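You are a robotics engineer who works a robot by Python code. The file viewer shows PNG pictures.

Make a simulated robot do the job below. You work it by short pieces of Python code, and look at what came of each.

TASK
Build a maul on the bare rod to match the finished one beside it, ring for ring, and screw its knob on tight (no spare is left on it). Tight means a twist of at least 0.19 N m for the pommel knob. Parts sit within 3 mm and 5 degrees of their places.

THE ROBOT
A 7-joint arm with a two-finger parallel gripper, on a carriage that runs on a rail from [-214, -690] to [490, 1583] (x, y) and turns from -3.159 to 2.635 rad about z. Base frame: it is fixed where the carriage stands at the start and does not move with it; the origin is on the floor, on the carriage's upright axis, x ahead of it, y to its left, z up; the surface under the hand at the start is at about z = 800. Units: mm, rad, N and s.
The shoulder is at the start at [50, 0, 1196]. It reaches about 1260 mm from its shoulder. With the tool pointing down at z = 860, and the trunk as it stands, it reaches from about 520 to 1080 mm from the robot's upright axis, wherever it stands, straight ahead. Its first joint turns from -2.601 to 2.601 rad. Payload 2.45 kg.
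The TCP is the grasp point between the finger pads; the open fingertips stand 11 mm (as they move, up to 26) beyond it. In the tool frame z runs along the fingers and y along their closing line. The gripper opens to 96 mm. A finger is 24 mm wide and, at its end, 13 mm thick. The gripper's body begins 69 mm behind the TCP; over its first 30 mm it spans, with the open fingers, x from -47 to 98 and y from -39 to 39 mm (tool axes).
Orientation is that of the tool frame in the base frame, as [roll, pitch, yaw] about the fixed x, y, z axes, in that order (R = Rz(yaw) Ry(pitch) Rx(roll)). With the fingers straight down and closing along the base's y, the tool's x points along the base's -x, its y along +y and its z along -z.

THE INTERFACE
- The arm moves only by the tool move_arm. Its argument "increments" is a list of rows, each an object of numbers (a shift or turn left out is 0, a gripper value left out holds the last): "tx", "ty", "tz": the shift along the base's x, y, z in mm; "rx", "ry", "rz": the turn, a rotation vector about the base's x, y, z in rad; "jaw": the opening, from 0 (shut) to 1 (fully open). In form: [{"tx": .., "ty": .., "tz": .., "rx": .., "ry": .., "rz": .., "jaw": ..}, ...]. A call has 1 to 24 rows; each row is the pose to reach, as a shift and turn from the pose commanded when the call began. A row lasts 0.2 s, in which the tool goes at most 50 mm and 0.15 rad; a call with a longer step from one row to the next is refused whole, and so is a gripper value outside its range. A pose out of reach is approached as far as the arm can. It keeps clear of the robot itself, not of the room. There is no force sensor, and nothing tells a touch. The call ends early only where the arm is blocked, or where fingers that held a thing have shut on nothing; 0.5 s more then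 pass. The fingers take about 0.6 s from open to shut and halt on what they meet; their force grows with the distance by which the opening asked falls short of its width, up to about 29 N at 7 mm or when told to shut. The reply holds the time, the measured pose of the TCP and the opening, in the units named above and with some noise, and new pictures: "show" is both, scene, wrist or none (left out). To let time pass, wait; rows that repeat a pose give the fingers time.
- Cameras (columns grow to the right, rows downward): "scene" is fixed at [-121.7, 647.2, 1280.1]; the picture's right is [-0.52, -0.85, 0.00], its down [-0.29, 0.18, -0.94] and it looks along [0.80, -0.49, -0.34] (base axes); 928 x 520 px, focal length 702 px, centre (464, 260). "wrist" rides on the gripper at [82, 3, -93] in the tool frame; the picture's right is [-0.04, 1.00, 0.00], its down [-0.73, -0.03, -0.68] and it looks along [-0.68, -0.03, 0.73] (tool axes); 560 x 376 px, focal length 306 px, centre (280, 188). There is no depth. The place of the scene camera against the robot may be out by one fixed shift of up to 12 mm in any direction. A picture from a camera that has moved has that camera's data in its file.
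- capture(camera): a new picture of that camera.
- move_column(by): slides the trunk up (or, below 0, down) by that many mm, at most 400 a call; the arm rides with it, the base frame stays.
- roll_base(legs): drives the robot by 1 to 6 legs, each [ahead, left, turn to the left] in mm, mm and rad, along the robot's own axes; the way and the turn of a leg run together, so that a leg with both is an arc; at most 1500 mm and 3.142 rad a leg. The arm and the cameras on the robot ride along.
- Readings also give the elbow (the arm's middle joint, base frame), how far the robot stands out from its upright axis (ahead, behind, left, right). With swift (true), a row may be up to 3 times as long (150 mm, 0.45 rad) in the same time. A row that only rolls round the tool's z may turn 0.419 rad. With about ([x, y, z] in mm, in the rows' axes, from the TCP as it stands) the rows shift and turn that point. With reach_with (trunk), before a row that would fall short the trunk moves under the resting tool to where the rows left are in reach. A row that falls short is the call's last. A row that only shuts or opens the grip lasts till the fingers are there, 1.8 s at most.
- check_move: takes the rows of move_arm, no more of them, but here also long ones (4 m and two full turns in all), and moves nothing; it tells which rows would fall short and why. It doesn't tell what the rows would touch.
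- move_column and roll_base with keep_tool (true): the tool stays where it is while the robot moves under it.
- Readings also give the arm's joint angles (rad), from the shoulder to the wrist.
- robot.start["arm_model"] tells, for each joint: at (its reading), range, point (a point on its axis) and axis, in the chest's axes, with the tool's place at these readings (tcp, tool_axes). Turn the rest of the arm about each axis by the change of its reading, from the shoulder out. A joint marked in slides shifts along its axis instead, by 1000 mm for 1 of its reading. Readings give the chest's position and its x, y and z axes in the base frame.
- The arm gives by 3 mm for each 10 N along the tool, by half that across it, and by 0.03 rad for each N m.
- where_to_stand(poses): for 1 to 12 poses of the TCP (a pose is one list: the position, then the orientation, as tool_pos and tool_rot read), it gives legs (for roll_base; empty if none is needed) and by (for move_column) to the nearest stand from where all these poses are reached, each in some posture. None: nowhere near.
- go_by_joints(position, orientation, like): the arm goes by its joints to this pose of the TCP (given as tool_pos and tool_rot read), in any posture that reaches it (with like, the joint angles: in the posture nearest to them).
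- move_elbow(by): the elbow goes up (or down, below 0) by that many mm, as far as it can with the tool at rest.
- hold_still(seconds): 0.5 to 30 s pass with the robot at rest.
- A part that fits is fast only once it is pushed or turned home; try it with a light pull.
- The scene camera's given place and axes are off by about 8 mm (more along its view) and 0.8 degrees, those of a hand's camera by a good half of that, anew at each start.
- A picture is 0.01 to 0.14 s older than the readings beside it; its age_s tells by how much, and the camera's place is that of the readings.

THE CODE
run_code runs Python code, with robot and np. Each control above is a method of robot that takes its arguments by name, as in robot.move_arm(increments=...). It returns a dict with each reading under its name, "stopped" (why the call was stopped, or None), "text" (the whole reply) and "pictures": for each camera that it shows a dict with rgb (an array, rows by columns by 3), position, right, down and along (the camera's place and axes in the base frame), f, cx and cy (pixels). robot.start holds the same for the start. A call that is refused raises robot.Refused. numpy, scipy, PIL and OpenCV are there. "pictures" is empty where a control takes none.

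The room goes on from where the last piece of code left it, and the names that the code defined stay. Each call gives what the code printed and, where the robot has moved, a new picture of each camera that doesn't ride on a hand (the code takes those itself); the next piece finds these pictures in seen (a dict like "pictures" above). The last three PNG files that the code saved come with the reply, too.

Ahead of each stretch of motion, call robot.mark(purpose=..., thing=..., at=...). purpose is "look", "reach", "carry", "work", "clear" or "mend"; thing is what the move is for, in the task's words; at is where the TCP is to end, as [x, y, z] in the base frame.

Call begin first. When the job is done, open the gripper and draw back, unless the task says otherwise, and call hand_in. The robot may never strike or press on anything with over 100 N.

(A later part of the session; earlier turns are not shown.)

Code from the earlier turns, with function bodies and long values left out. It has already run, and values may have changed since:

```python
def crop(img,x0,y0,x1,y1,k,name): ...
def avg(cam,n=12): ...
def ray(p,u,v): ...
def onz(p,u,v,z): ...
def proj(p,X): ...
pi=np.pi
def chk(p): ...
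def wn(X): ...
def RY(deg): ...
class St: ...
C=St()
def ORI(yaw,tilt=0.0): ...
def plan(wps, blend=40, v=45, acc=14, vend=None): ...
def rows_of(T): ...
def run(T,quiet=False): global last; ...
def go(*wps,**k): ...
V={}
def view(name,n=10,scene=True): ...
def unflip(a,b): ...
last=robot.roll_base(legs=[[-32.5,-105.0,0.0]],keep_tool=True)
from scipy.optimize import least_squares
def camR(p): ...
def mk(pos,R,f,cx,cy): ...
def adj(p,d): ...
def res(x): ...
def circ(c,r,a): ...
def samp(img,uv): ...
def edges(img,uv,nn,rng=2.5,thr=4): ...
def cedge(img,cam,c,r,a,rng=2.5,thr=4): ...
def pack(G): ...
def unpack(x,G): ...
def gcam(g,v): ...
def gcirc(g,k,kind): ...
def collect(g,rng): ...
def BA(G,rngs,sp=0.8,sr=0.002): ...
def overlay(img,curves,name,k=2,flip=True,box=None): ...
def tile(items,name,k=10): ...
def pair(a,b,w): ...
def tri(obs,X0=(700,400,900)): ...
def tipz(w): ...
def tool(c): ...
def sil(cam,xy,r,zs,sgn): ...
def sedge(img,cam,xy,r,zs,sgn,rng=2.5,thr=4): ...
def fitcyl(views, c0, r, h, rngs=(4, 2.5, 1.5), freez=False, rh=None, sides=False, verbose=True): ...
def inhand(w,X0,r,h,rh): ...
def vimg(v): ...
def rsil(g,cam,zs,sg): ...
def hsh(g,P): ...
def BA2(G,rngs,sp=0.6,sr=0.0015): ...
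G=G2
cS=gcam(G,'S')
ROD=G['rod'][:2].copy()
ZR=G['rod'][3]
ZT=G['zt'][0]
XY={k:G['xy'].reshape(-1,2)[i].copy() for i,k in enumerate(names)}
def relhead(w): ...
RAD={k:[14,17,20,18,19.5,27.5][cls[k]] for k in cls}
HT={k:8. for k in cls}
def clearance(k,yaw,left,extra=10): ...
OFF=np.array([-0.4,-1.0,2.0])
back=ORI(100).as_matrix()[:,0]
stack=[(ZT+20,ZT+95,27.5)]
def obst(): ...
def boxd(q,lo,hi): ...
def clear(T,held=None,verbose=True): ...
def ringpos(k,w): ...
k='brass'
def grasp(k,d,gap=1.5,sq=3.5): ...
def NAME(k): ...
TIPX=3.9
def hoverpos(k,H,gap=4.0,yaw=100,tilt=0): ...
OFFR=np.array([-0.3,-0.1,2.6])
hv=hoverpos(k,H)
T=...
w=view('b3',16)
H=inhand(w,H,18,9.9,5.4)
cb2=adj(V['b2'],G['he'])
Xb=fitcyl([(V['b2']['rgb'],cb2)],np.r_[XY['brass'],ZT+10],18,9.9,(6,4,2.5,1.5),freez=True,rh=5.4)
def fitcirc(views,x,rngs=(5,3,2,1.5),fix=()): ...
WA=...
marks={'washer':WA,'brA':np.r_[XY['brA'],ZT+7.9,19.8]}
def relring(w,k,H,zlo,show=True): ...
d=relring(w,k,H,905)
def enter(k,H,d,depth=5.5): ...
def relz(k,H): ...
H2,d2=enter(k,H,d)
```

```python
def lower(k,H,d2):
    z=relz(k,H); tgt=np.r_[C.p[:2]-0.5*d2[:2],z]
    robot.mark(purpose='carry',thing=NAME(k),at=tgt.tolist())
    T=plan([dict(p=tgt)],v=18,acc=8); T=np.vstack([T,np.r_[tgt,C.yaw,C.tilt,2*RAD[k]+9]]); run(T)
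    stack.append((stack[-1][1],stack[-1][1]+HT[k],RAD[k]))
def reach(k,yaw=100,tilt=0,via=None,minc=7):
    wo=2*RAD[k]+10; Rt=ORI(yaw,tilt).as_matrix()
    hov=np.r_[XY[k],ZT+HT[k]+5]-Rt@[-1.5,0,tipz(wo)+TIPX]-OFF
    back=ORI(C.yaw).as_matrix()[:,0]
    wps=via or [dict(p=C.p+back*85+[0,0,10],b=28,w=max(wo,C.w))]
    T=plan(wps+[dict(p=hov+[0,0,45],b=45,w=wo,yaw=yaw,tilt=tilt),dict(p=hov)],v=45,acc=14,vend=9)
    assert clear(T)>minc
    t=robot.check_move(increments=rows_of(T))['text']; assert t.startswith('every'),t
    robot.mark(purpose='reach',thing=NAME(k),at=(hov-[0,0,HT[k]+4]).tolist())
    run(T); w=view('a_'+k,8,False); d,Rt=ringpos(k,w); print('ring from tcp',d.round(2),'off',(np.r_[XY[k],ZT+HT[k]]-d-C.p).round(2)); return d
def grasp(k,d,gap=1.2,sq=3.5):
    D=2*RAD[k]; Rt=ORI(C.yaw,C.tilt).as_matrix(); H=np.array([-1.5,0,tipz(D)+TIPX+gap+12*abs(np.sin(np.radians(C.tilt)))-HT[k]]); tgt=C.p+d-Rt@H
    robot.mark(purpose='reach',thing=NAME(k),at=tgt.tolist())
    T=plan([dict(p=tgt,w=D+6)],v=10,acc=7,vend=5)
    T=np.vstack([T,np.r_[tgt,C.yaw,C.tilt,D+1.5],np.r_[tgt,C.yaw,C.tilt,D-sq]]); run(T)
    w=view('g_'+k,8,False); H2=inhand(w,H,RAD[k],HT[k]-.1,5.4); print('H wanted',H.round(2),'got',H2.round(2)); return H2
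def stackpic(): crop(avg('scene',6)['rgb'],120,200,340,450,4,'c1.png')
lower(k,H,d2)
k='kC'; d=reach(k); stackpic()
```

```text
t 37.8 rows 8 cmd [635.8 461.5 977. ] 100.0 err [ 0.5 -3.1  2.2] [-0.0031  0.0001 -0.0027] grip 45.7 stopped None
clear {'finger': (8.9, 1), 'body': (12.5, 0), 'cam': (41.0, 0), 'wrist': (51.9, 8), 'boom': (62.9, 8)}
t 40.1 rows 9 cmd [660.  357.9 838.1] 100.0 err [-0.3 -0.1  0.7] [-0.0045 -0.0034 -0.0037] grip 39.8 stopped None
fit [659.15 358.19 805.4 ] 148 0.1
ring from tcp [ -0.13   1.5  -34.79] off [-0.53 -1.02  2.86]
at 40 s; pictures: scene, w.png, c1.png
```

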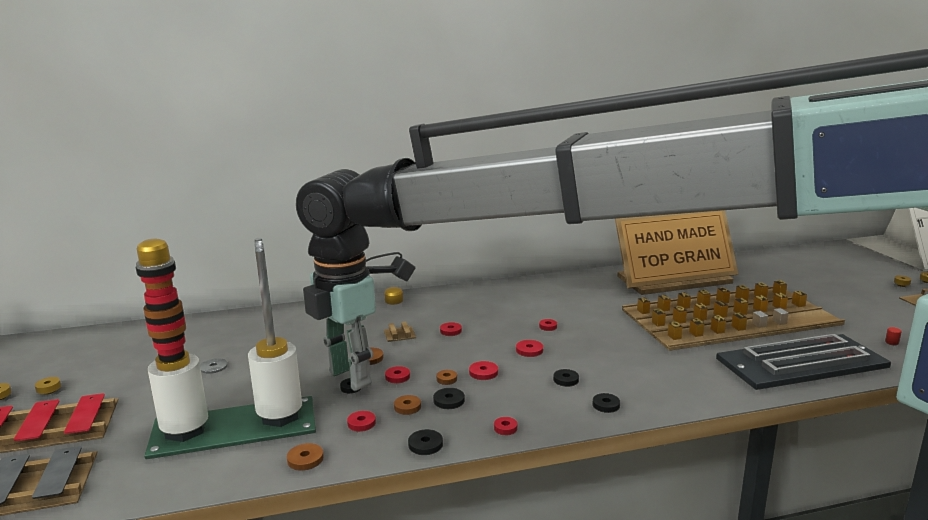

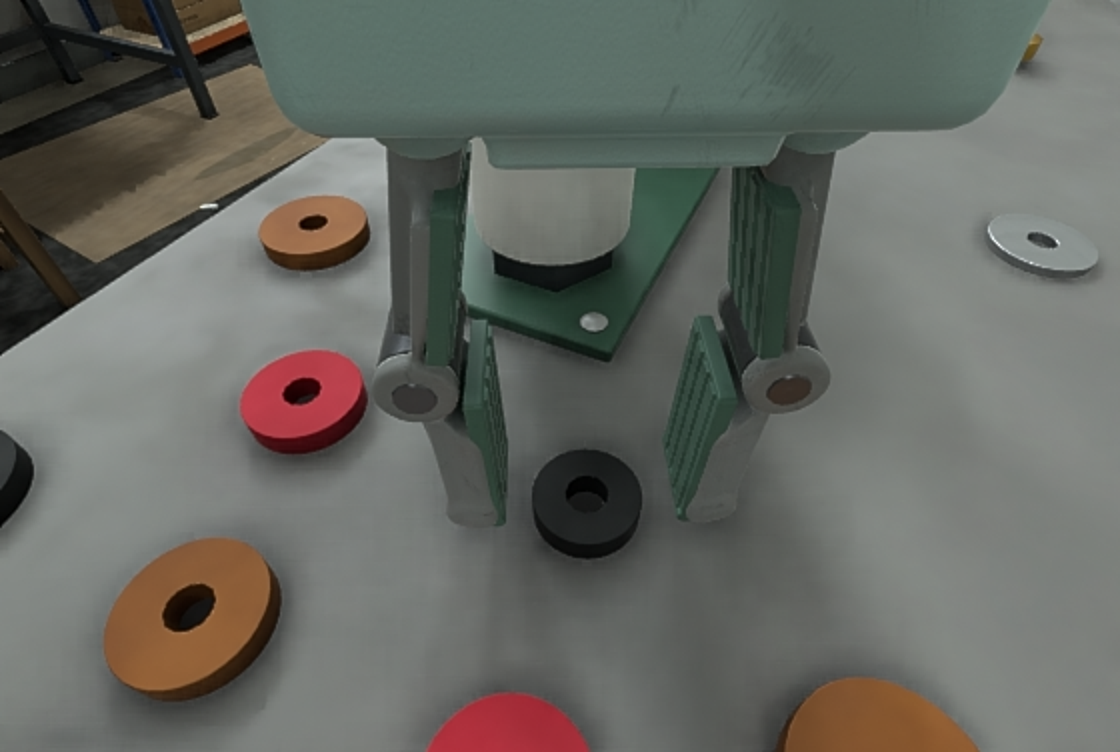

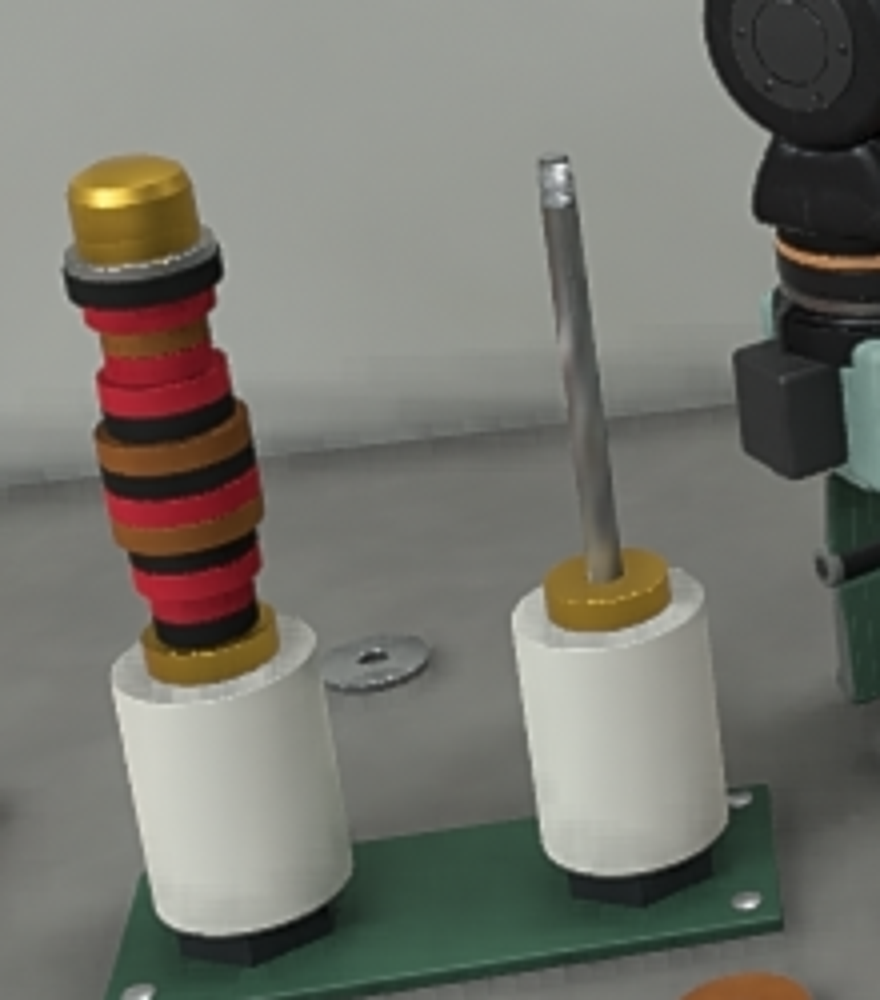

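```python
H=grasp(k,d)
tile([(avg('scene',8)['rgb'],(315,340,395,410))],'c1.png',12)
```

```text
t 41.6 rows 5 cmd [660.2 357.9 826.1] 100.0 err [ 1.2 -2.3  0.9] [-0.0045 -0.0034 -0.0037] grip 27.5 stopped None
fit [659.47 358.91 805.22] 148 0.11
H wanted [-1.5   0.   22.83] got [-2.36 -0.11 23.56]
at 42 s; pictures: scene, w.png, c1.png
```

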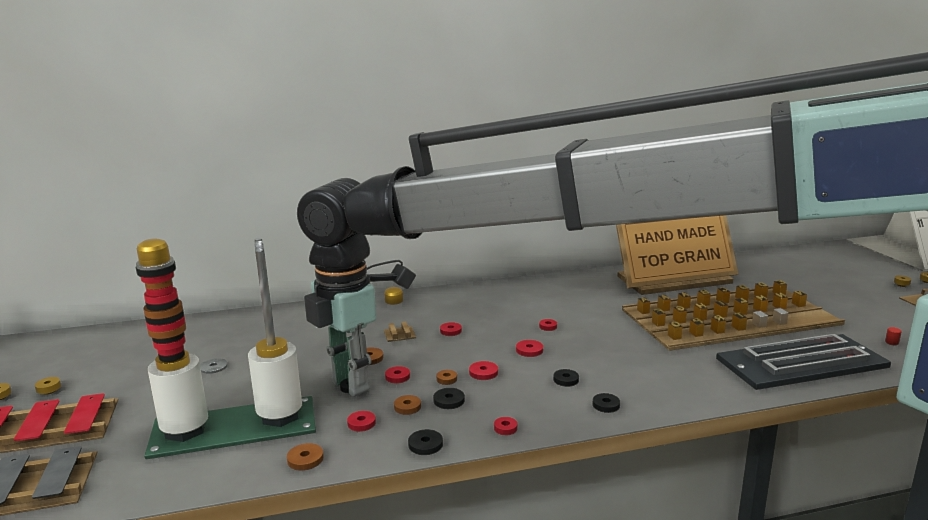

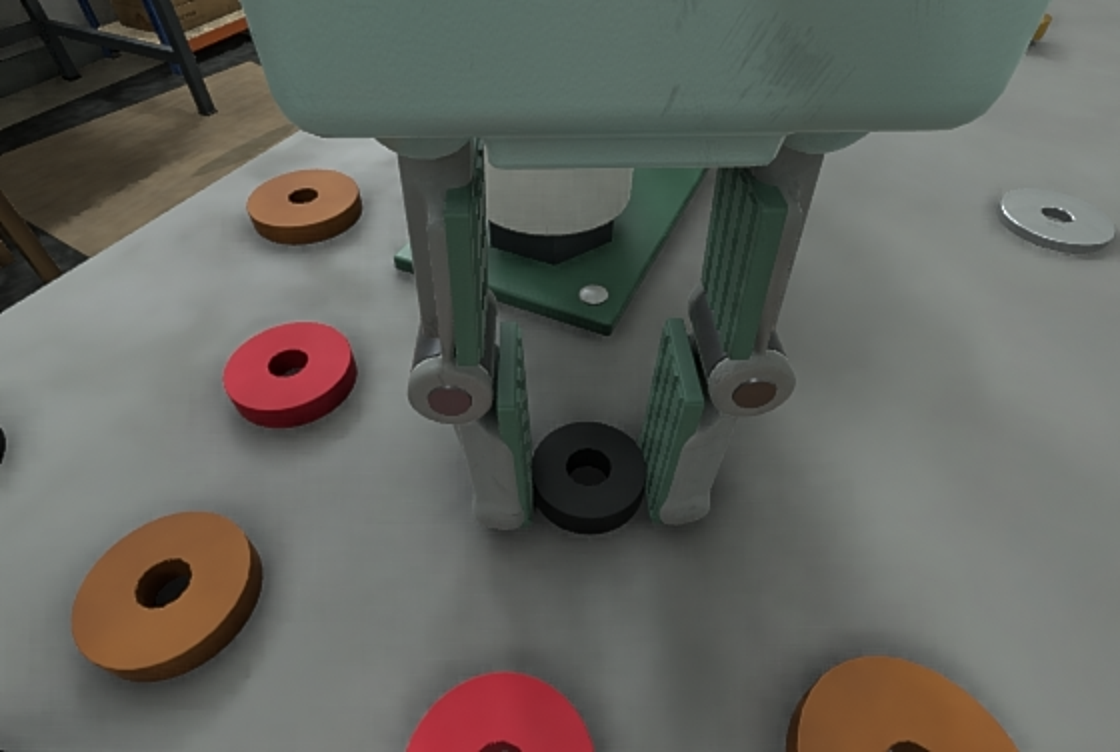

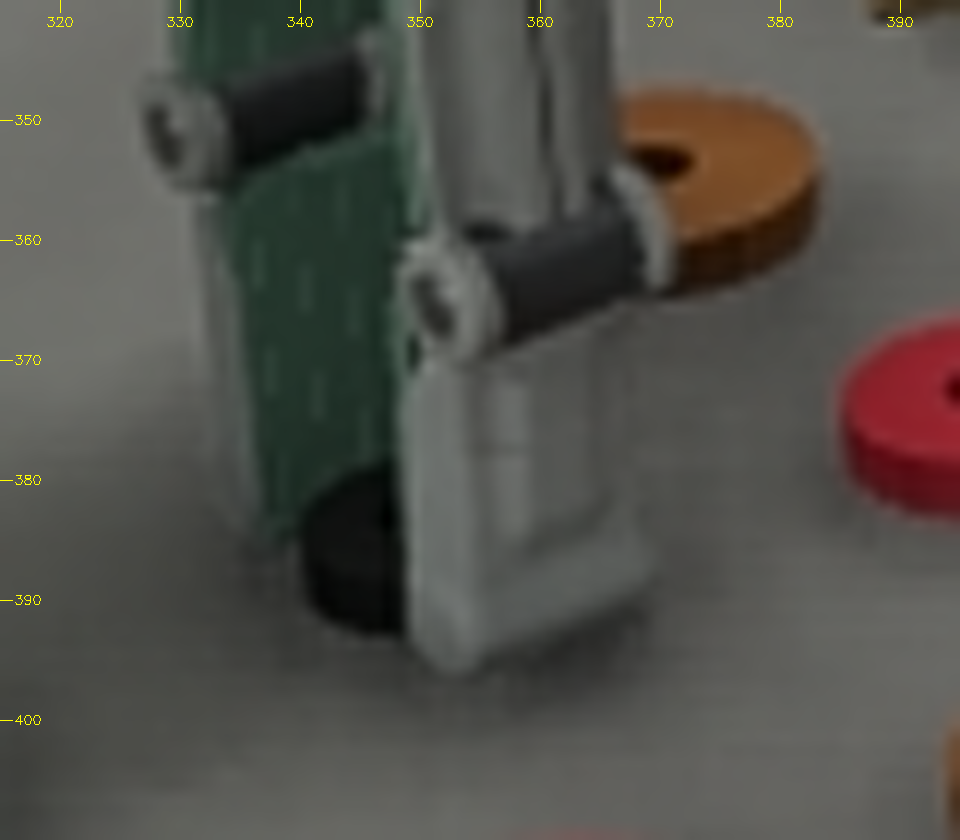

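```python
OFFR=np.array([-0.3,-0.6,3.6])
def carry(k,H,yaw=100,tilt=0,first=None,minc=10):
    hv=hoverpos(k,H,4.0,yaw,tilt); dv=C.p[:2]-hv[:2]; Ld=np.linalg.norm(dv)
    mid=np.r_[hv[:2]+dv/Ld*min(78,Ld),hv[2]+20]
    T=plan([first or dict(p=C.p+[0,0,45],b=30),dict(p=mid,b=50,yaw=yaw,tilt=tilt),dict(p=hv+[0,0,20],b=16),dict(p=hv)],v=45,acc=13,vend=6.5)
    assert clear(T[:-3],RAD[k])>minc
    t=robot.check_move(increments=rows_of(T))['text']; assert t.startswith('every'),t
    robot.mark(purpose='carry',thing=NAME(k),at=[hv[0],hv[1],float(relz(k,H))])
    run(T); w=view('c_'+k,14); w['scene']=avg('scene',10)['rgb']; H2=inhand(w,H,RAD[k],HT[k]-.1,5.4); print('H',H2.round(2),'change',(H2-H).round(2))
    return H2,relring(w,k,H2,stack[-1][1]+12)
H,d=carry(k,H)
```

```text
clear {'finger': (30.0, 9), 'body': (33.4, 0), 'cam': (111.7, 0), 'wrist': (50.0, 0), 'boom': (61.0, 0), 'held': (24.8, 9)}
t 44.6 rows 13 cmd [ 636.   459.9 1065.8] 100.0 err [-1.5  0.5  0.5] [-0.0045 -0.0034 -0.0037] grip 27.5 stopped None
fit [ 633.92  460.5  1044.48] 140 0.11
H [-2.56 -0.14 23.85] change [-0.2  -0.03  0.28]
[(36, 0.3), (38, 0.1), (24, -0.2), (24, -0.0), (10, 0.0), (10, 0.2)] [-0.2857  1.2882 -0.9973 -0.0025  0.     -0.0002] off [-1.65 -1.31  4.38] d [-1.24 -0.55  4.49]
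at 45 s; pictures: scene, w.png
```

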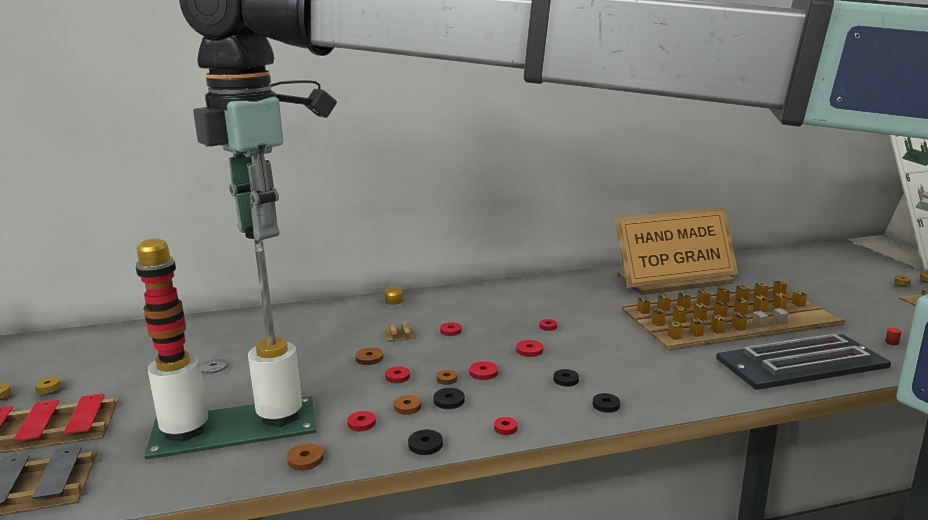

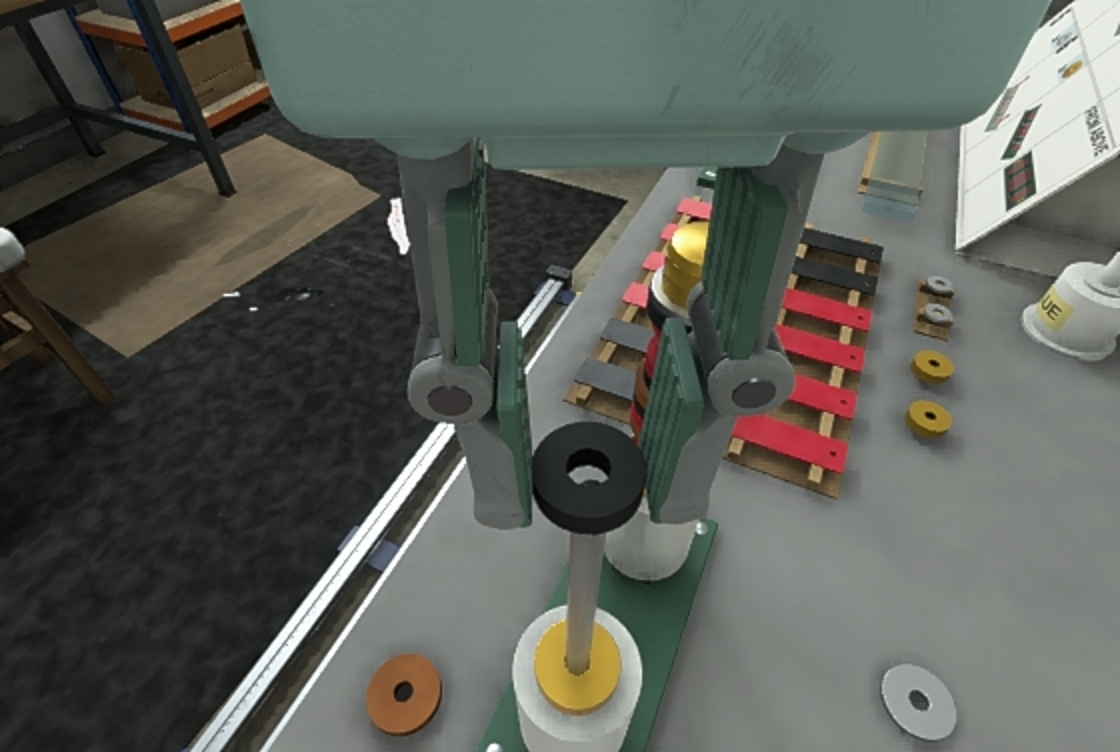

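```python
H2,d2=enter(k,H,d*[.8,.8,1])
tile([(V['e_'+k]['rgb'],(225,95,305,175))],'c1.png',10)
```

```text
t 45.7 rows 4 cmd [ 637.   460.4 1055.8] 100.0 err [-0.4 -2.   0.3] [-0.0045 -0.0034 -0.0037] grip 27.5 stopped None
fit [ 634.64  461.5  1033.87] 100 0.09
H [-2.64 -0.16 24.  ] change [-0.08 -0.02  0.15]
[(37, 0.3), (39, -0.0), (24, -0.3), (24, -0.1), (8, 0.0), (10, 0.2)] [-1.6436  0.8655 -1.6061 -0.0038  0.0003  0.001 ] off [-0.58 -1.23  4.18] d [ 0.81 -0.02 -5.69]
at 46 s; pictures: scene, w.png, c1.png
```

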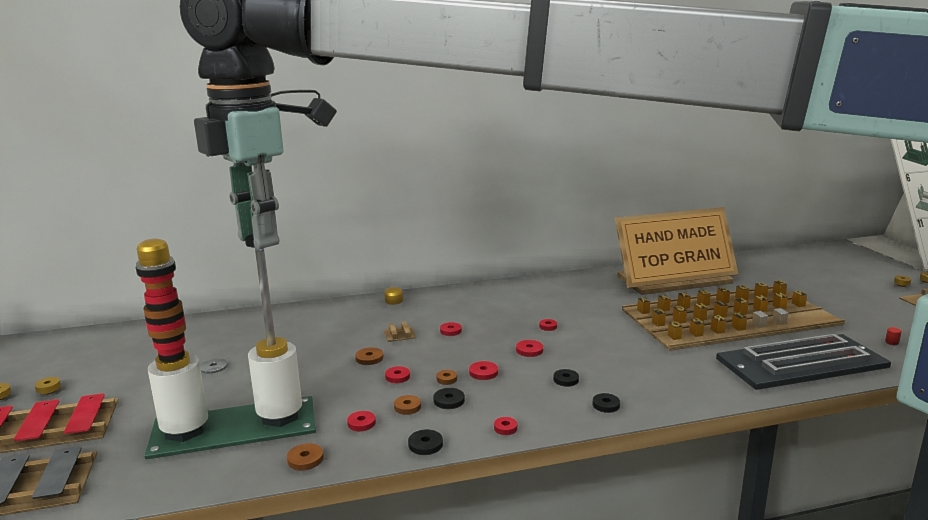

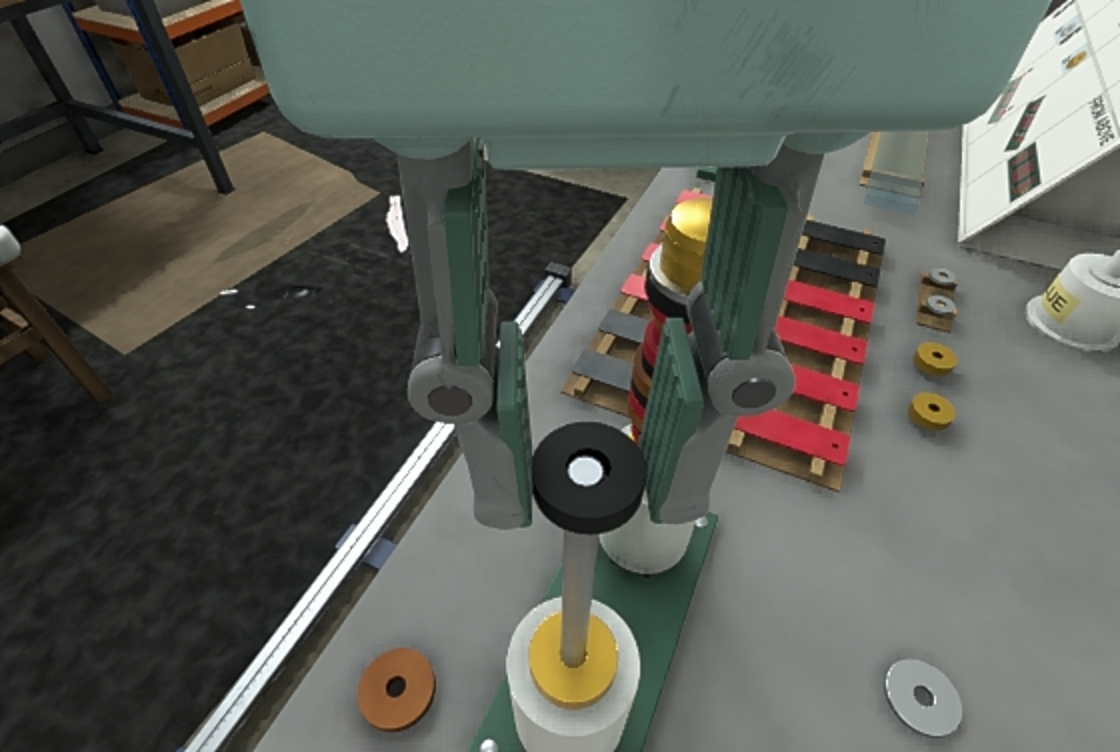

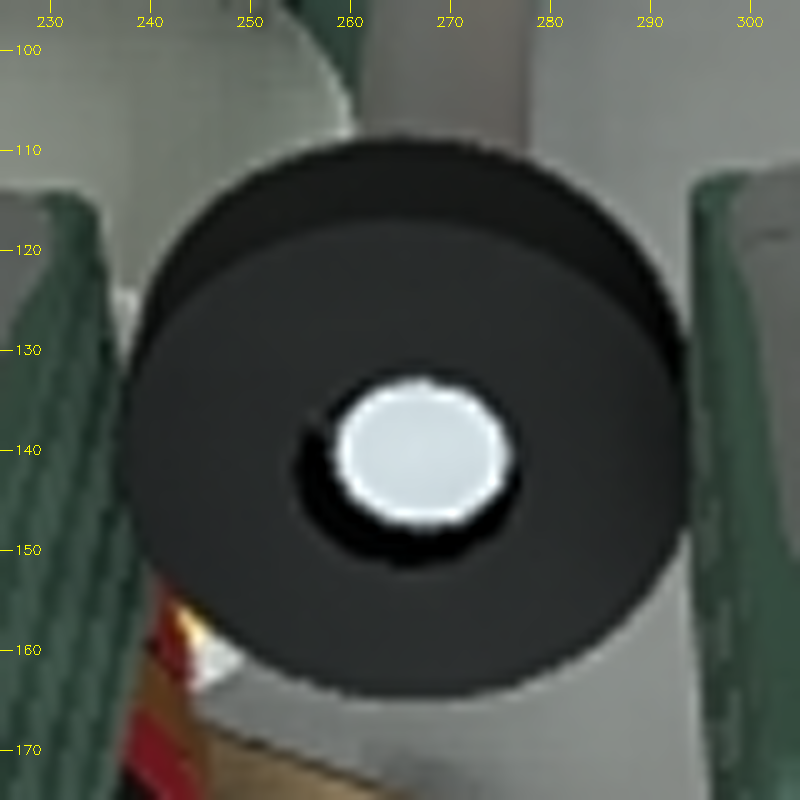

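```python
OFFR=np.array([-0.55,-1.05,4.2]); OFF=np.array([-0.3,-1.0,2.7])
lower(k,H,d2)
k='rB'; d=reach(k); stackpic()
assert np.linalg.norm(d-[0,1.5,-34])<4
H=grasp(k,d,gap=0.9); assert abs(last['grip_width']-2*RAD[k])<2
H,d=carry(k,H)
```

```text
t 47.7 rows 8 cmd [636.6 460.4 977. ] 100.0 err [ 0.3 -0.6  1.3] [-0.0045 -0.0034 -0.0037] grip 37.1 stopped None
clear {'finger': (8.5, 0), 'body': (13.2, 0), 'cam': (42.2, 0), 'wrist': (108.2, 0), 'boom': (119.2, 0)}
t 50.7 rows 13 cmd [468.3 240.9 837.4] 100.0 err [ 1.7 -1.5  1.3] [-0.0045 -0.0034 -0.0037] grip 37.1 stopped None
fit [469.62 241.5  804.24] 151 0.11
ring from tcp [  1.06   1.68 -34.2 ] off [-1.62 -1.21  2.96]
t 52.2 rows 5 cmd [469.6 241.1 825.7] 100.0 err [ 1.1 -0.   2. ] [-0.0045 -0.0034 -0.0037] grip 28.1 stopped None
fit [469.65 240.86 804.86] 149 0.11
H wanted [-1.5   0.   22.53] got [-0.98 -0.12 22.52]
clear {'finger': (26.2, 11), 'body': (93.6, 7), 'cam': (139.5, 11), 'wrist': (185.1, 5), 'boom': (196.1, 5), 'held': (23.2, 10)}
t 55.6 rows 15 cmd [ 636.   461.7 1064.1] 100.0 err [ 0.4 -2.4  0.9] [-0.0045 -0.0034 -0.0037] grip 28.1 stopped None
fit [ 636.46  460.95 1043.35] 148 0.11
H [-1.15 -0.13 22.78] change [-0.17 -0.01  0.26]
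[(31, -0.1), (40, -0.1), (24, -0.2), (24, -0.2), (10, 0.2), (10, 0.1)] [ 0.464   0.6627 -2.051  -0.0025  0.     -0.0011] off [ 0.12 -2.49  4.18] d [ 0.73 -1.34  3.72]
at 56 s; pictures: scene, c1.png, w.png
```

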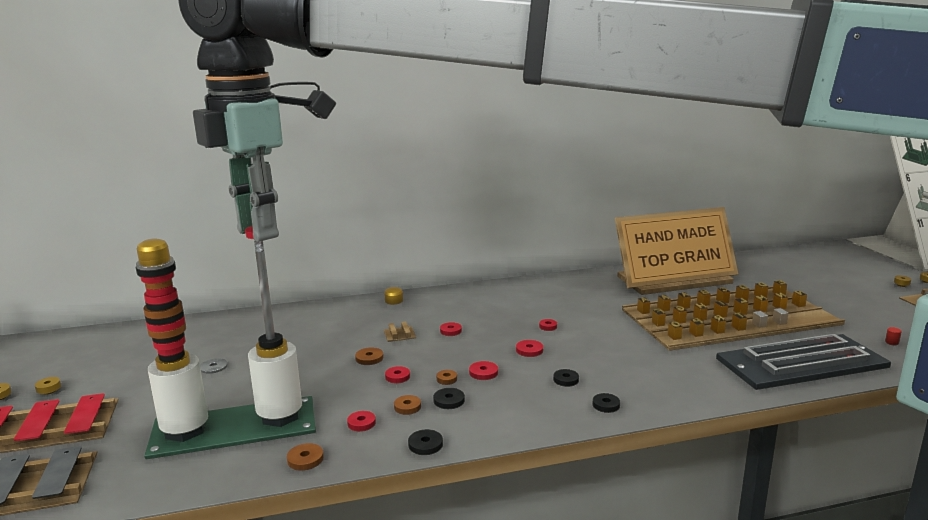

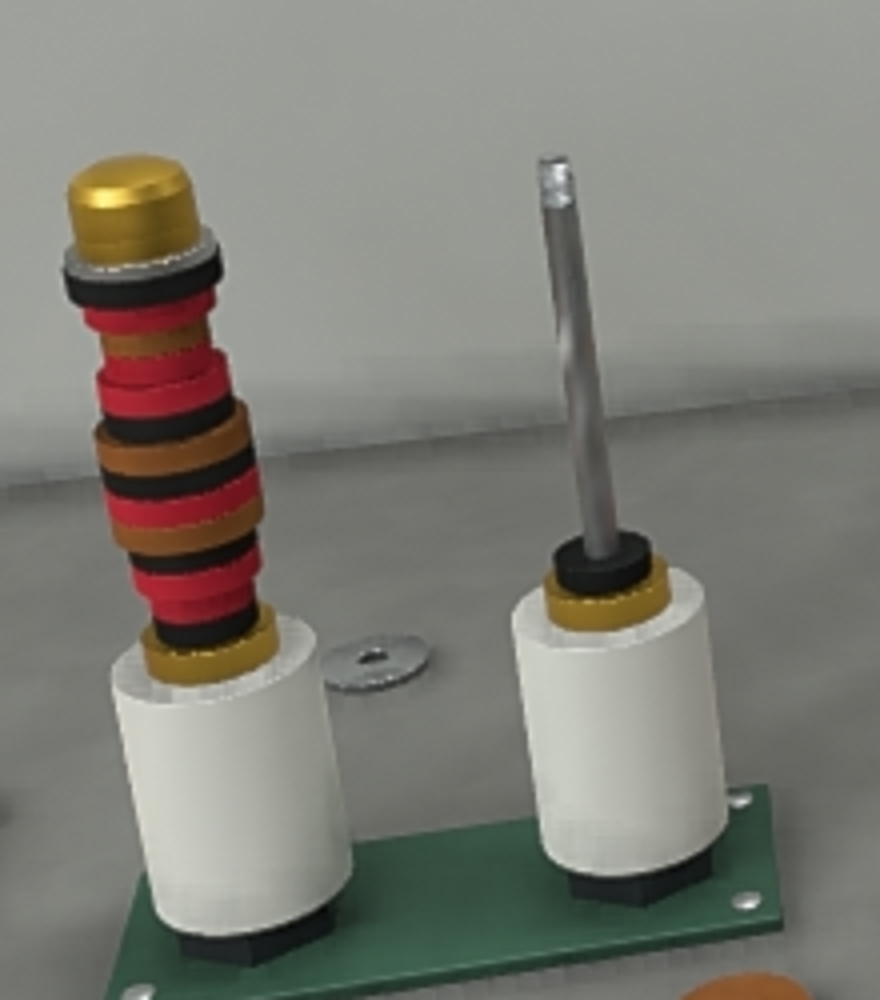

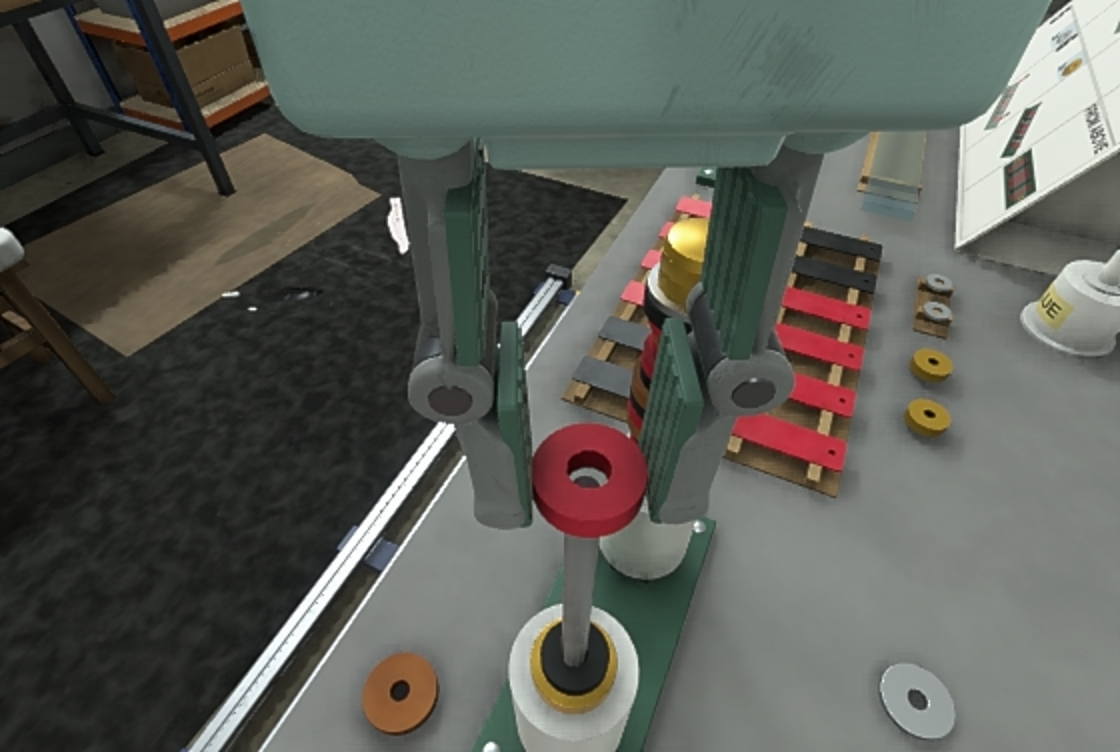

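```python
H2,d2=enter(k,H,d*[.65,.65,1],depth=3.0)
```

```text
t 56.5 rows 3 cmd [ 635.5  462.6 1057.4] 100.0 err [ 0.8 -1.   1.2] [-0.0045 -0.0034 -0.0037] grip 28.1 stopped None
fit [ 635.49  462.14 1037.4 ] 101 0.1
H [-1.25 -0.13 22.99] change [-0.11 -0.    0.21]
[(30, -0.0), (38, -0.0), (24, -0.2), (24, -0.0), (10, -0.3), (10, 0.3)] [-0.3512  0.9231 -1.3816 -0.0018 -0.0007  0.002 ] off [ 0.41 -1.65  4.78] d [ 0.55  0.38 -2.41]
at 56 s; pictures: scene, w.png
```

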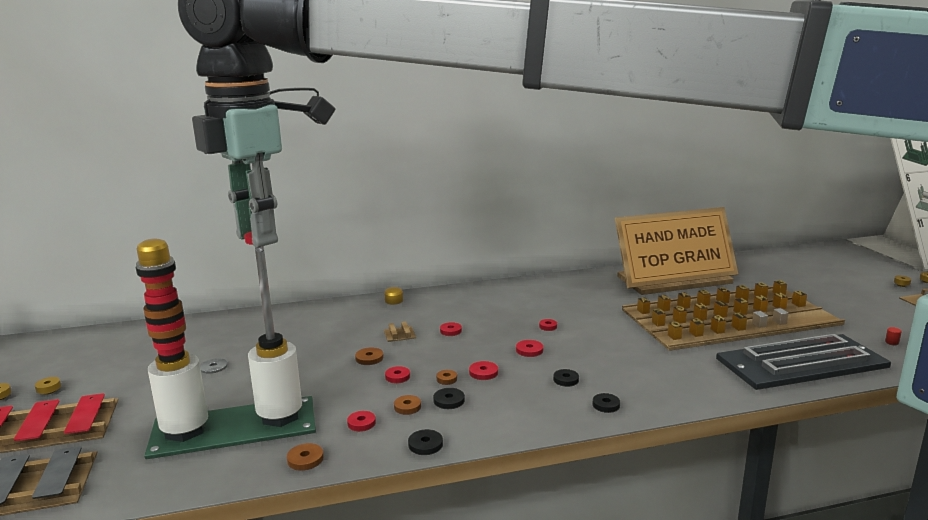

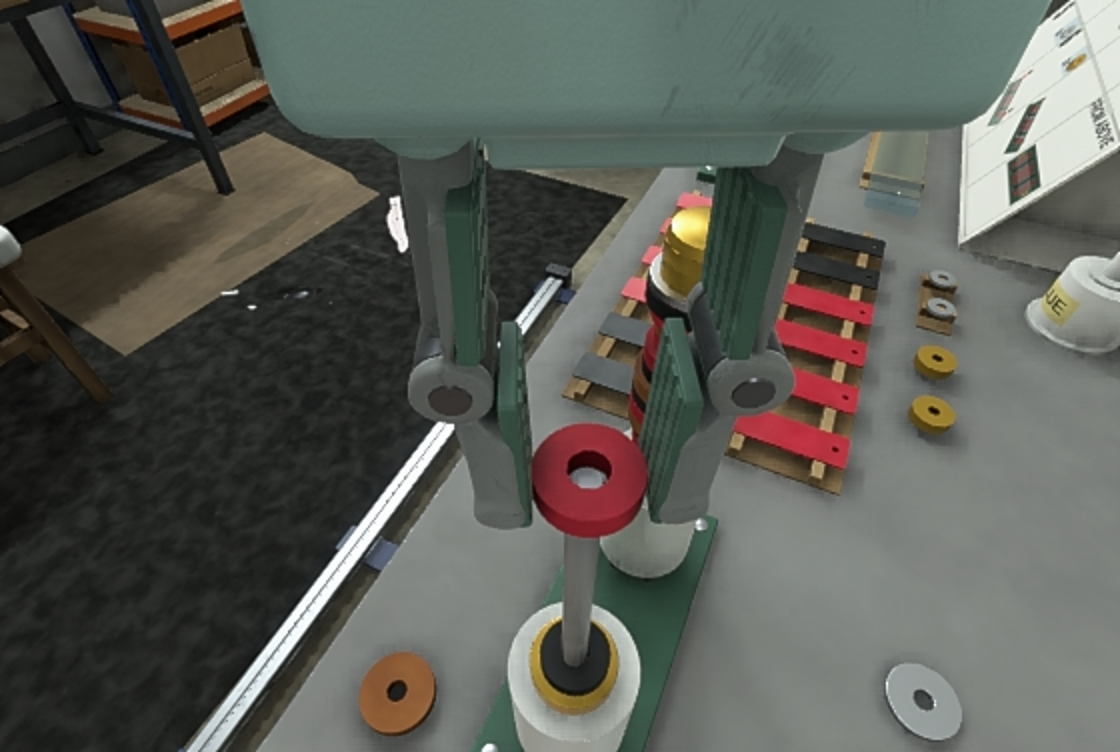

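```python
OFFR=np.array([-0.35,-1.3,4.3])
def fetch(k,yaw=100,**kw):
    d=reach(k,yaw,**kw); stackpic()
    assert np.linalg.norm(d-ORI(yaw).as_matrix()@[-1.5,0,34])<4.5
    H=grasp(k,d,gap=0.9); assert abs(last['grip_width']-2*RAD[k])<2
    return carry(k,H)
import inspect
def hoverpos(k,H,gap=4.0,yaw=100,tilt=0):
    Rt=ORI(yaw,tilt).as_matrix(); return np.r_[ROD,ZR+3.0+HT[k]]-Rt@H-OFFR
lower(k,H,d2)
k='rA'; H,d=fetch(k,via=[dict(p=C.p+back*60+[0,0,12],b=25),dict(p=[585,378,985],b=35,w=44)])
```

```text
t 58.5 rows 8 cmd [635.2 462.4 977. ] 100.0 err [-0.9 -0.1  0.9] [-0.0045 -0.0034 -0.0037] grip 37.0 stopped None
clear {'finger': (8.5, 0), 'body': (13.3, 0), 'cam': (40.8, 0), 'wrist': (47.0, 9), 'boom': (58.0, 9)}
t 61.0 rows 10 cmd [573.9 380.7 836.7] 100.0 err [ 0.3  0.  -0. ] [-0.0035 -0.0032 -0.0027] grip 44.2 stopped None
fit [574.92 381.63 805.98] 150 0.1
ring from tcp [  1.3    0.1  -32.64] off [-1.86  0.37  2.02]
t 62.8 rows 5 cmd [575.5 379.3 826.3] 100.0 err [-1.  -0.5  0.7] [-0.0037 -0.0023 -0.0027] grip 33.7 stopped None
fit [573.96 381.09 805.84] 146 0.11
H wanted [-1.5   0.   22.17] got [-2.35 -0.07 22.59]
clear {'finger': (25.8, 9), 'body': (16.2, 0), 'cam': (89.8, 0), 'wrist': (45.4, 0), 'boom': (56.4, 0), 'held': (21.7, 8)}
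t 65.8 rows 13 cmd [ 636.1  460.6 1063.1] 100.0 err [ 0.8 -1.2  0.1] [-0.0056 -0.0026 -0.0047] grip 33.7 stopped None
fit [ 634.94  460.7  1041.58] 143 0.15
H [-2.48 -0.05 22.75] change [-0.13  0.03  0.16]
[(37, -0.1), (40, -0.1), (24, -0.1), (24, 0.0), (8, 0.0), (10, 0.2)] [-0.4832  1.7093 -1.005  -0.0023  0.0005 -0.0001] off [-0.5  -1.43  3.33] d [-0.13 -0.05  1.86]
at 66 s; pictures: scene, c1.png, w.png
```

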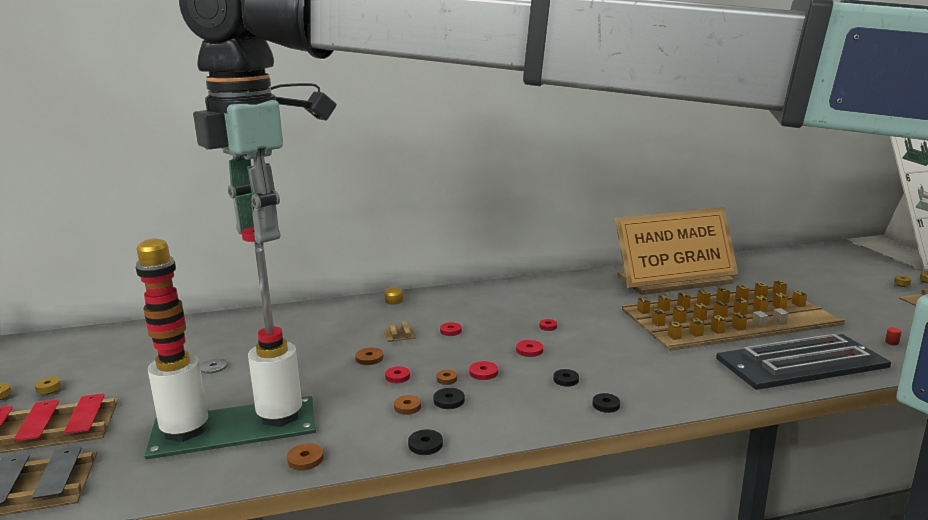

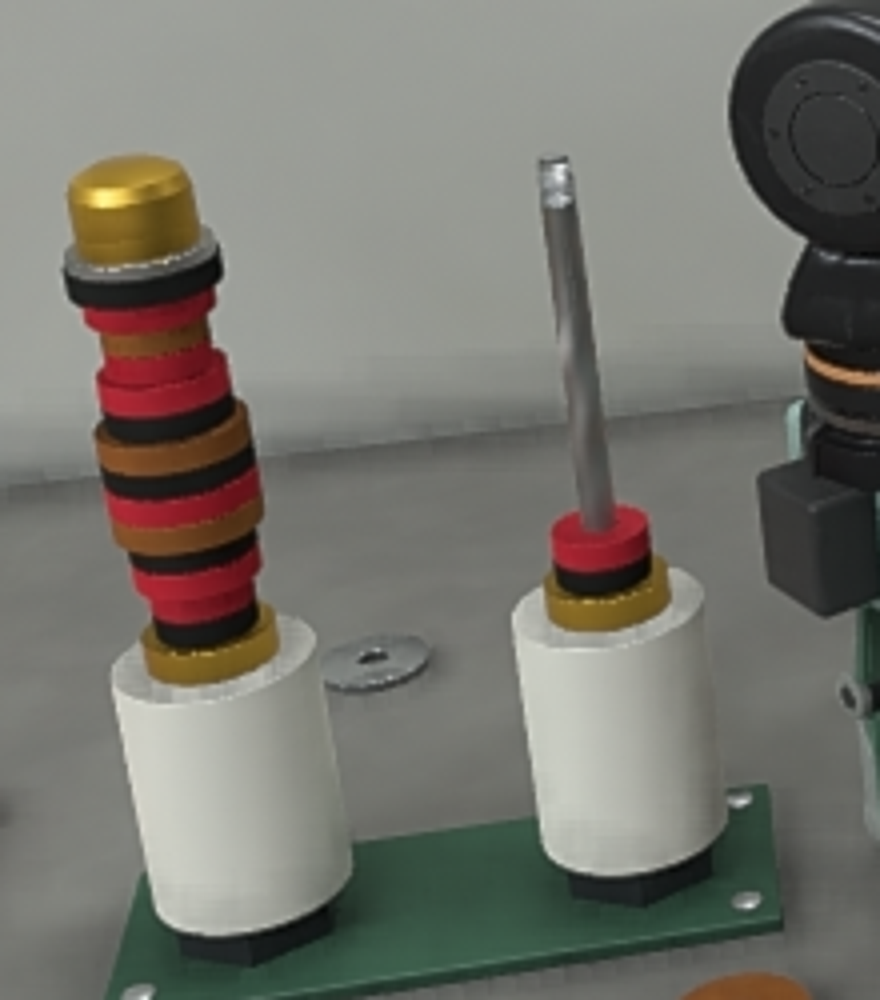

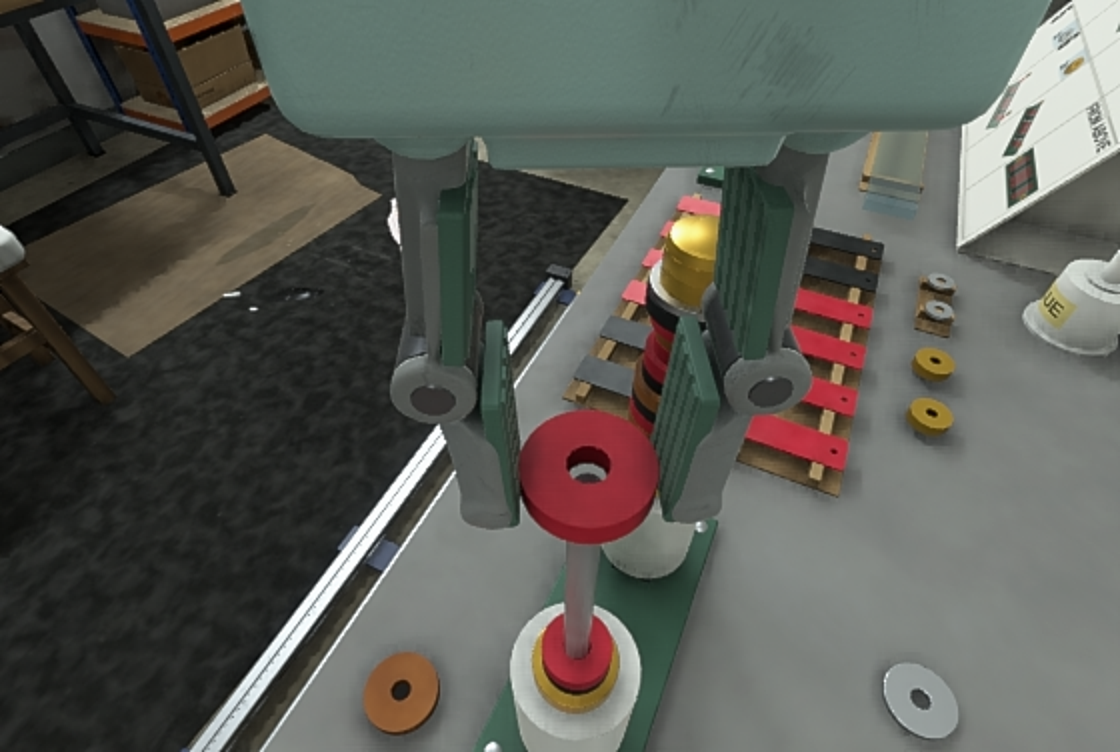

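```python
def thread(k,H,d):
    assert np.hypot(*d[:2])<2.6 and 0.3<d[2]<6.5
    H2,d2=enter(k,H,d*[.65,.65,1],depth=3.5)
    tile([(V['e_'+k]['rgb'][::-1,::-1],(245,190,345,290))],'c2.png',5)
    assert np.linalg.norm(H2-H)<0.9 and d2[2]<-2.1 and np.hypot(*d2[:2])<1.35,'check entry'
    lower(k,H,d2)
thread(k,H,d)
k='kD'; H,d=fetch(k)
```

```text
t 66.7 rows 3 cmd [ 636.1  460.7 1057.7] 100.0 err [-0.6 -2.   0.7] [-0.0033 -0.0042 -0.0017] grip 33.7 stopped None
fit [ 634.56  460.89 1038.22] 97 0.13
H [-2.39 -0.07 22.57] change [ 0.09 -0.02 -0.18]
[(37, 0.0), (38, -0.2), (24, -0.2), (24, 0.2), (8, 0.3), (10, 0.1)] [-0.6179  0.5109 -0.1263 -0.002  -0.0011 -0.0008] off [-0.58 -1.49  3.69] d [-0.12 -0.06 -3.14]
t 68.7 rows 8 cmd [636.2 460.7 977. ] 100.0 err [ 1.4 -2.1  1.2] [-0.0056 -0.0026 -0.0017] grip 43.1 stopped None
clear {'finger': (8.8, 0), 'body': (13.2, 0), 'cam': (42.1, 0), 'wrist': (108.2, 0), 'boom': (119.2, 0)}
t 71.9 rows 14 cmd [517.8 107.3 836.7] 100.0 err [ 1.2 -1.5  0.8] [-0.0056 -0.0026 -0.0017] grip 43.1 stopped None
fit [519.82 107.48 806.49] 149 0.09
ring from tcp [  0.26   3.   -34.38] off [-0.82 -2.53  3.76]
t 73.4 rows 5 cmd [518.3 108.9 824.5] 100.0 err [ 0.4 -1.7  1.6] [-0.0037 -0.0023 -0.0037] grip 33.9 stopped None
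fit [517.19 107.73 805.35] 147 0.11
H wanted [-1.5   0.   22.17] got [-1.72 -0.06 21.59]
clear {'finger': (26.3, 12), 'body': (106.3, 9), 'cam': (139.1, 12), 'wrist': (207.8, 8), 'boom': (218.8, 8), 'held': (22.0, 12)}
t 77.1 rows 16 cmd [ 636.   461.3 1062.1] 100.0 err [-1.3 -3.4  0.9] [-0.0037 -0.0023 -0.0037] grip 33.9 stopped None
fit [ 635.13  459.99 1041.87] 142 0.1
H [-1.81 -0.11 21.71] change [-0.09 -0.04  0.12]
[(40, 0.3), (40, 0.5), (24, -0.2), (24, 0.3), (10, 0.1), (10, 0.2)] [ 0.2898  1.5836 -1.0576 -0.002  -0.0006 -0.0003] off [-0.93 -2.38  3.51] d [-0.51 -1.02  2.08]
at 77 s; pictures: scene, c2.png, c1.png, w.png
```

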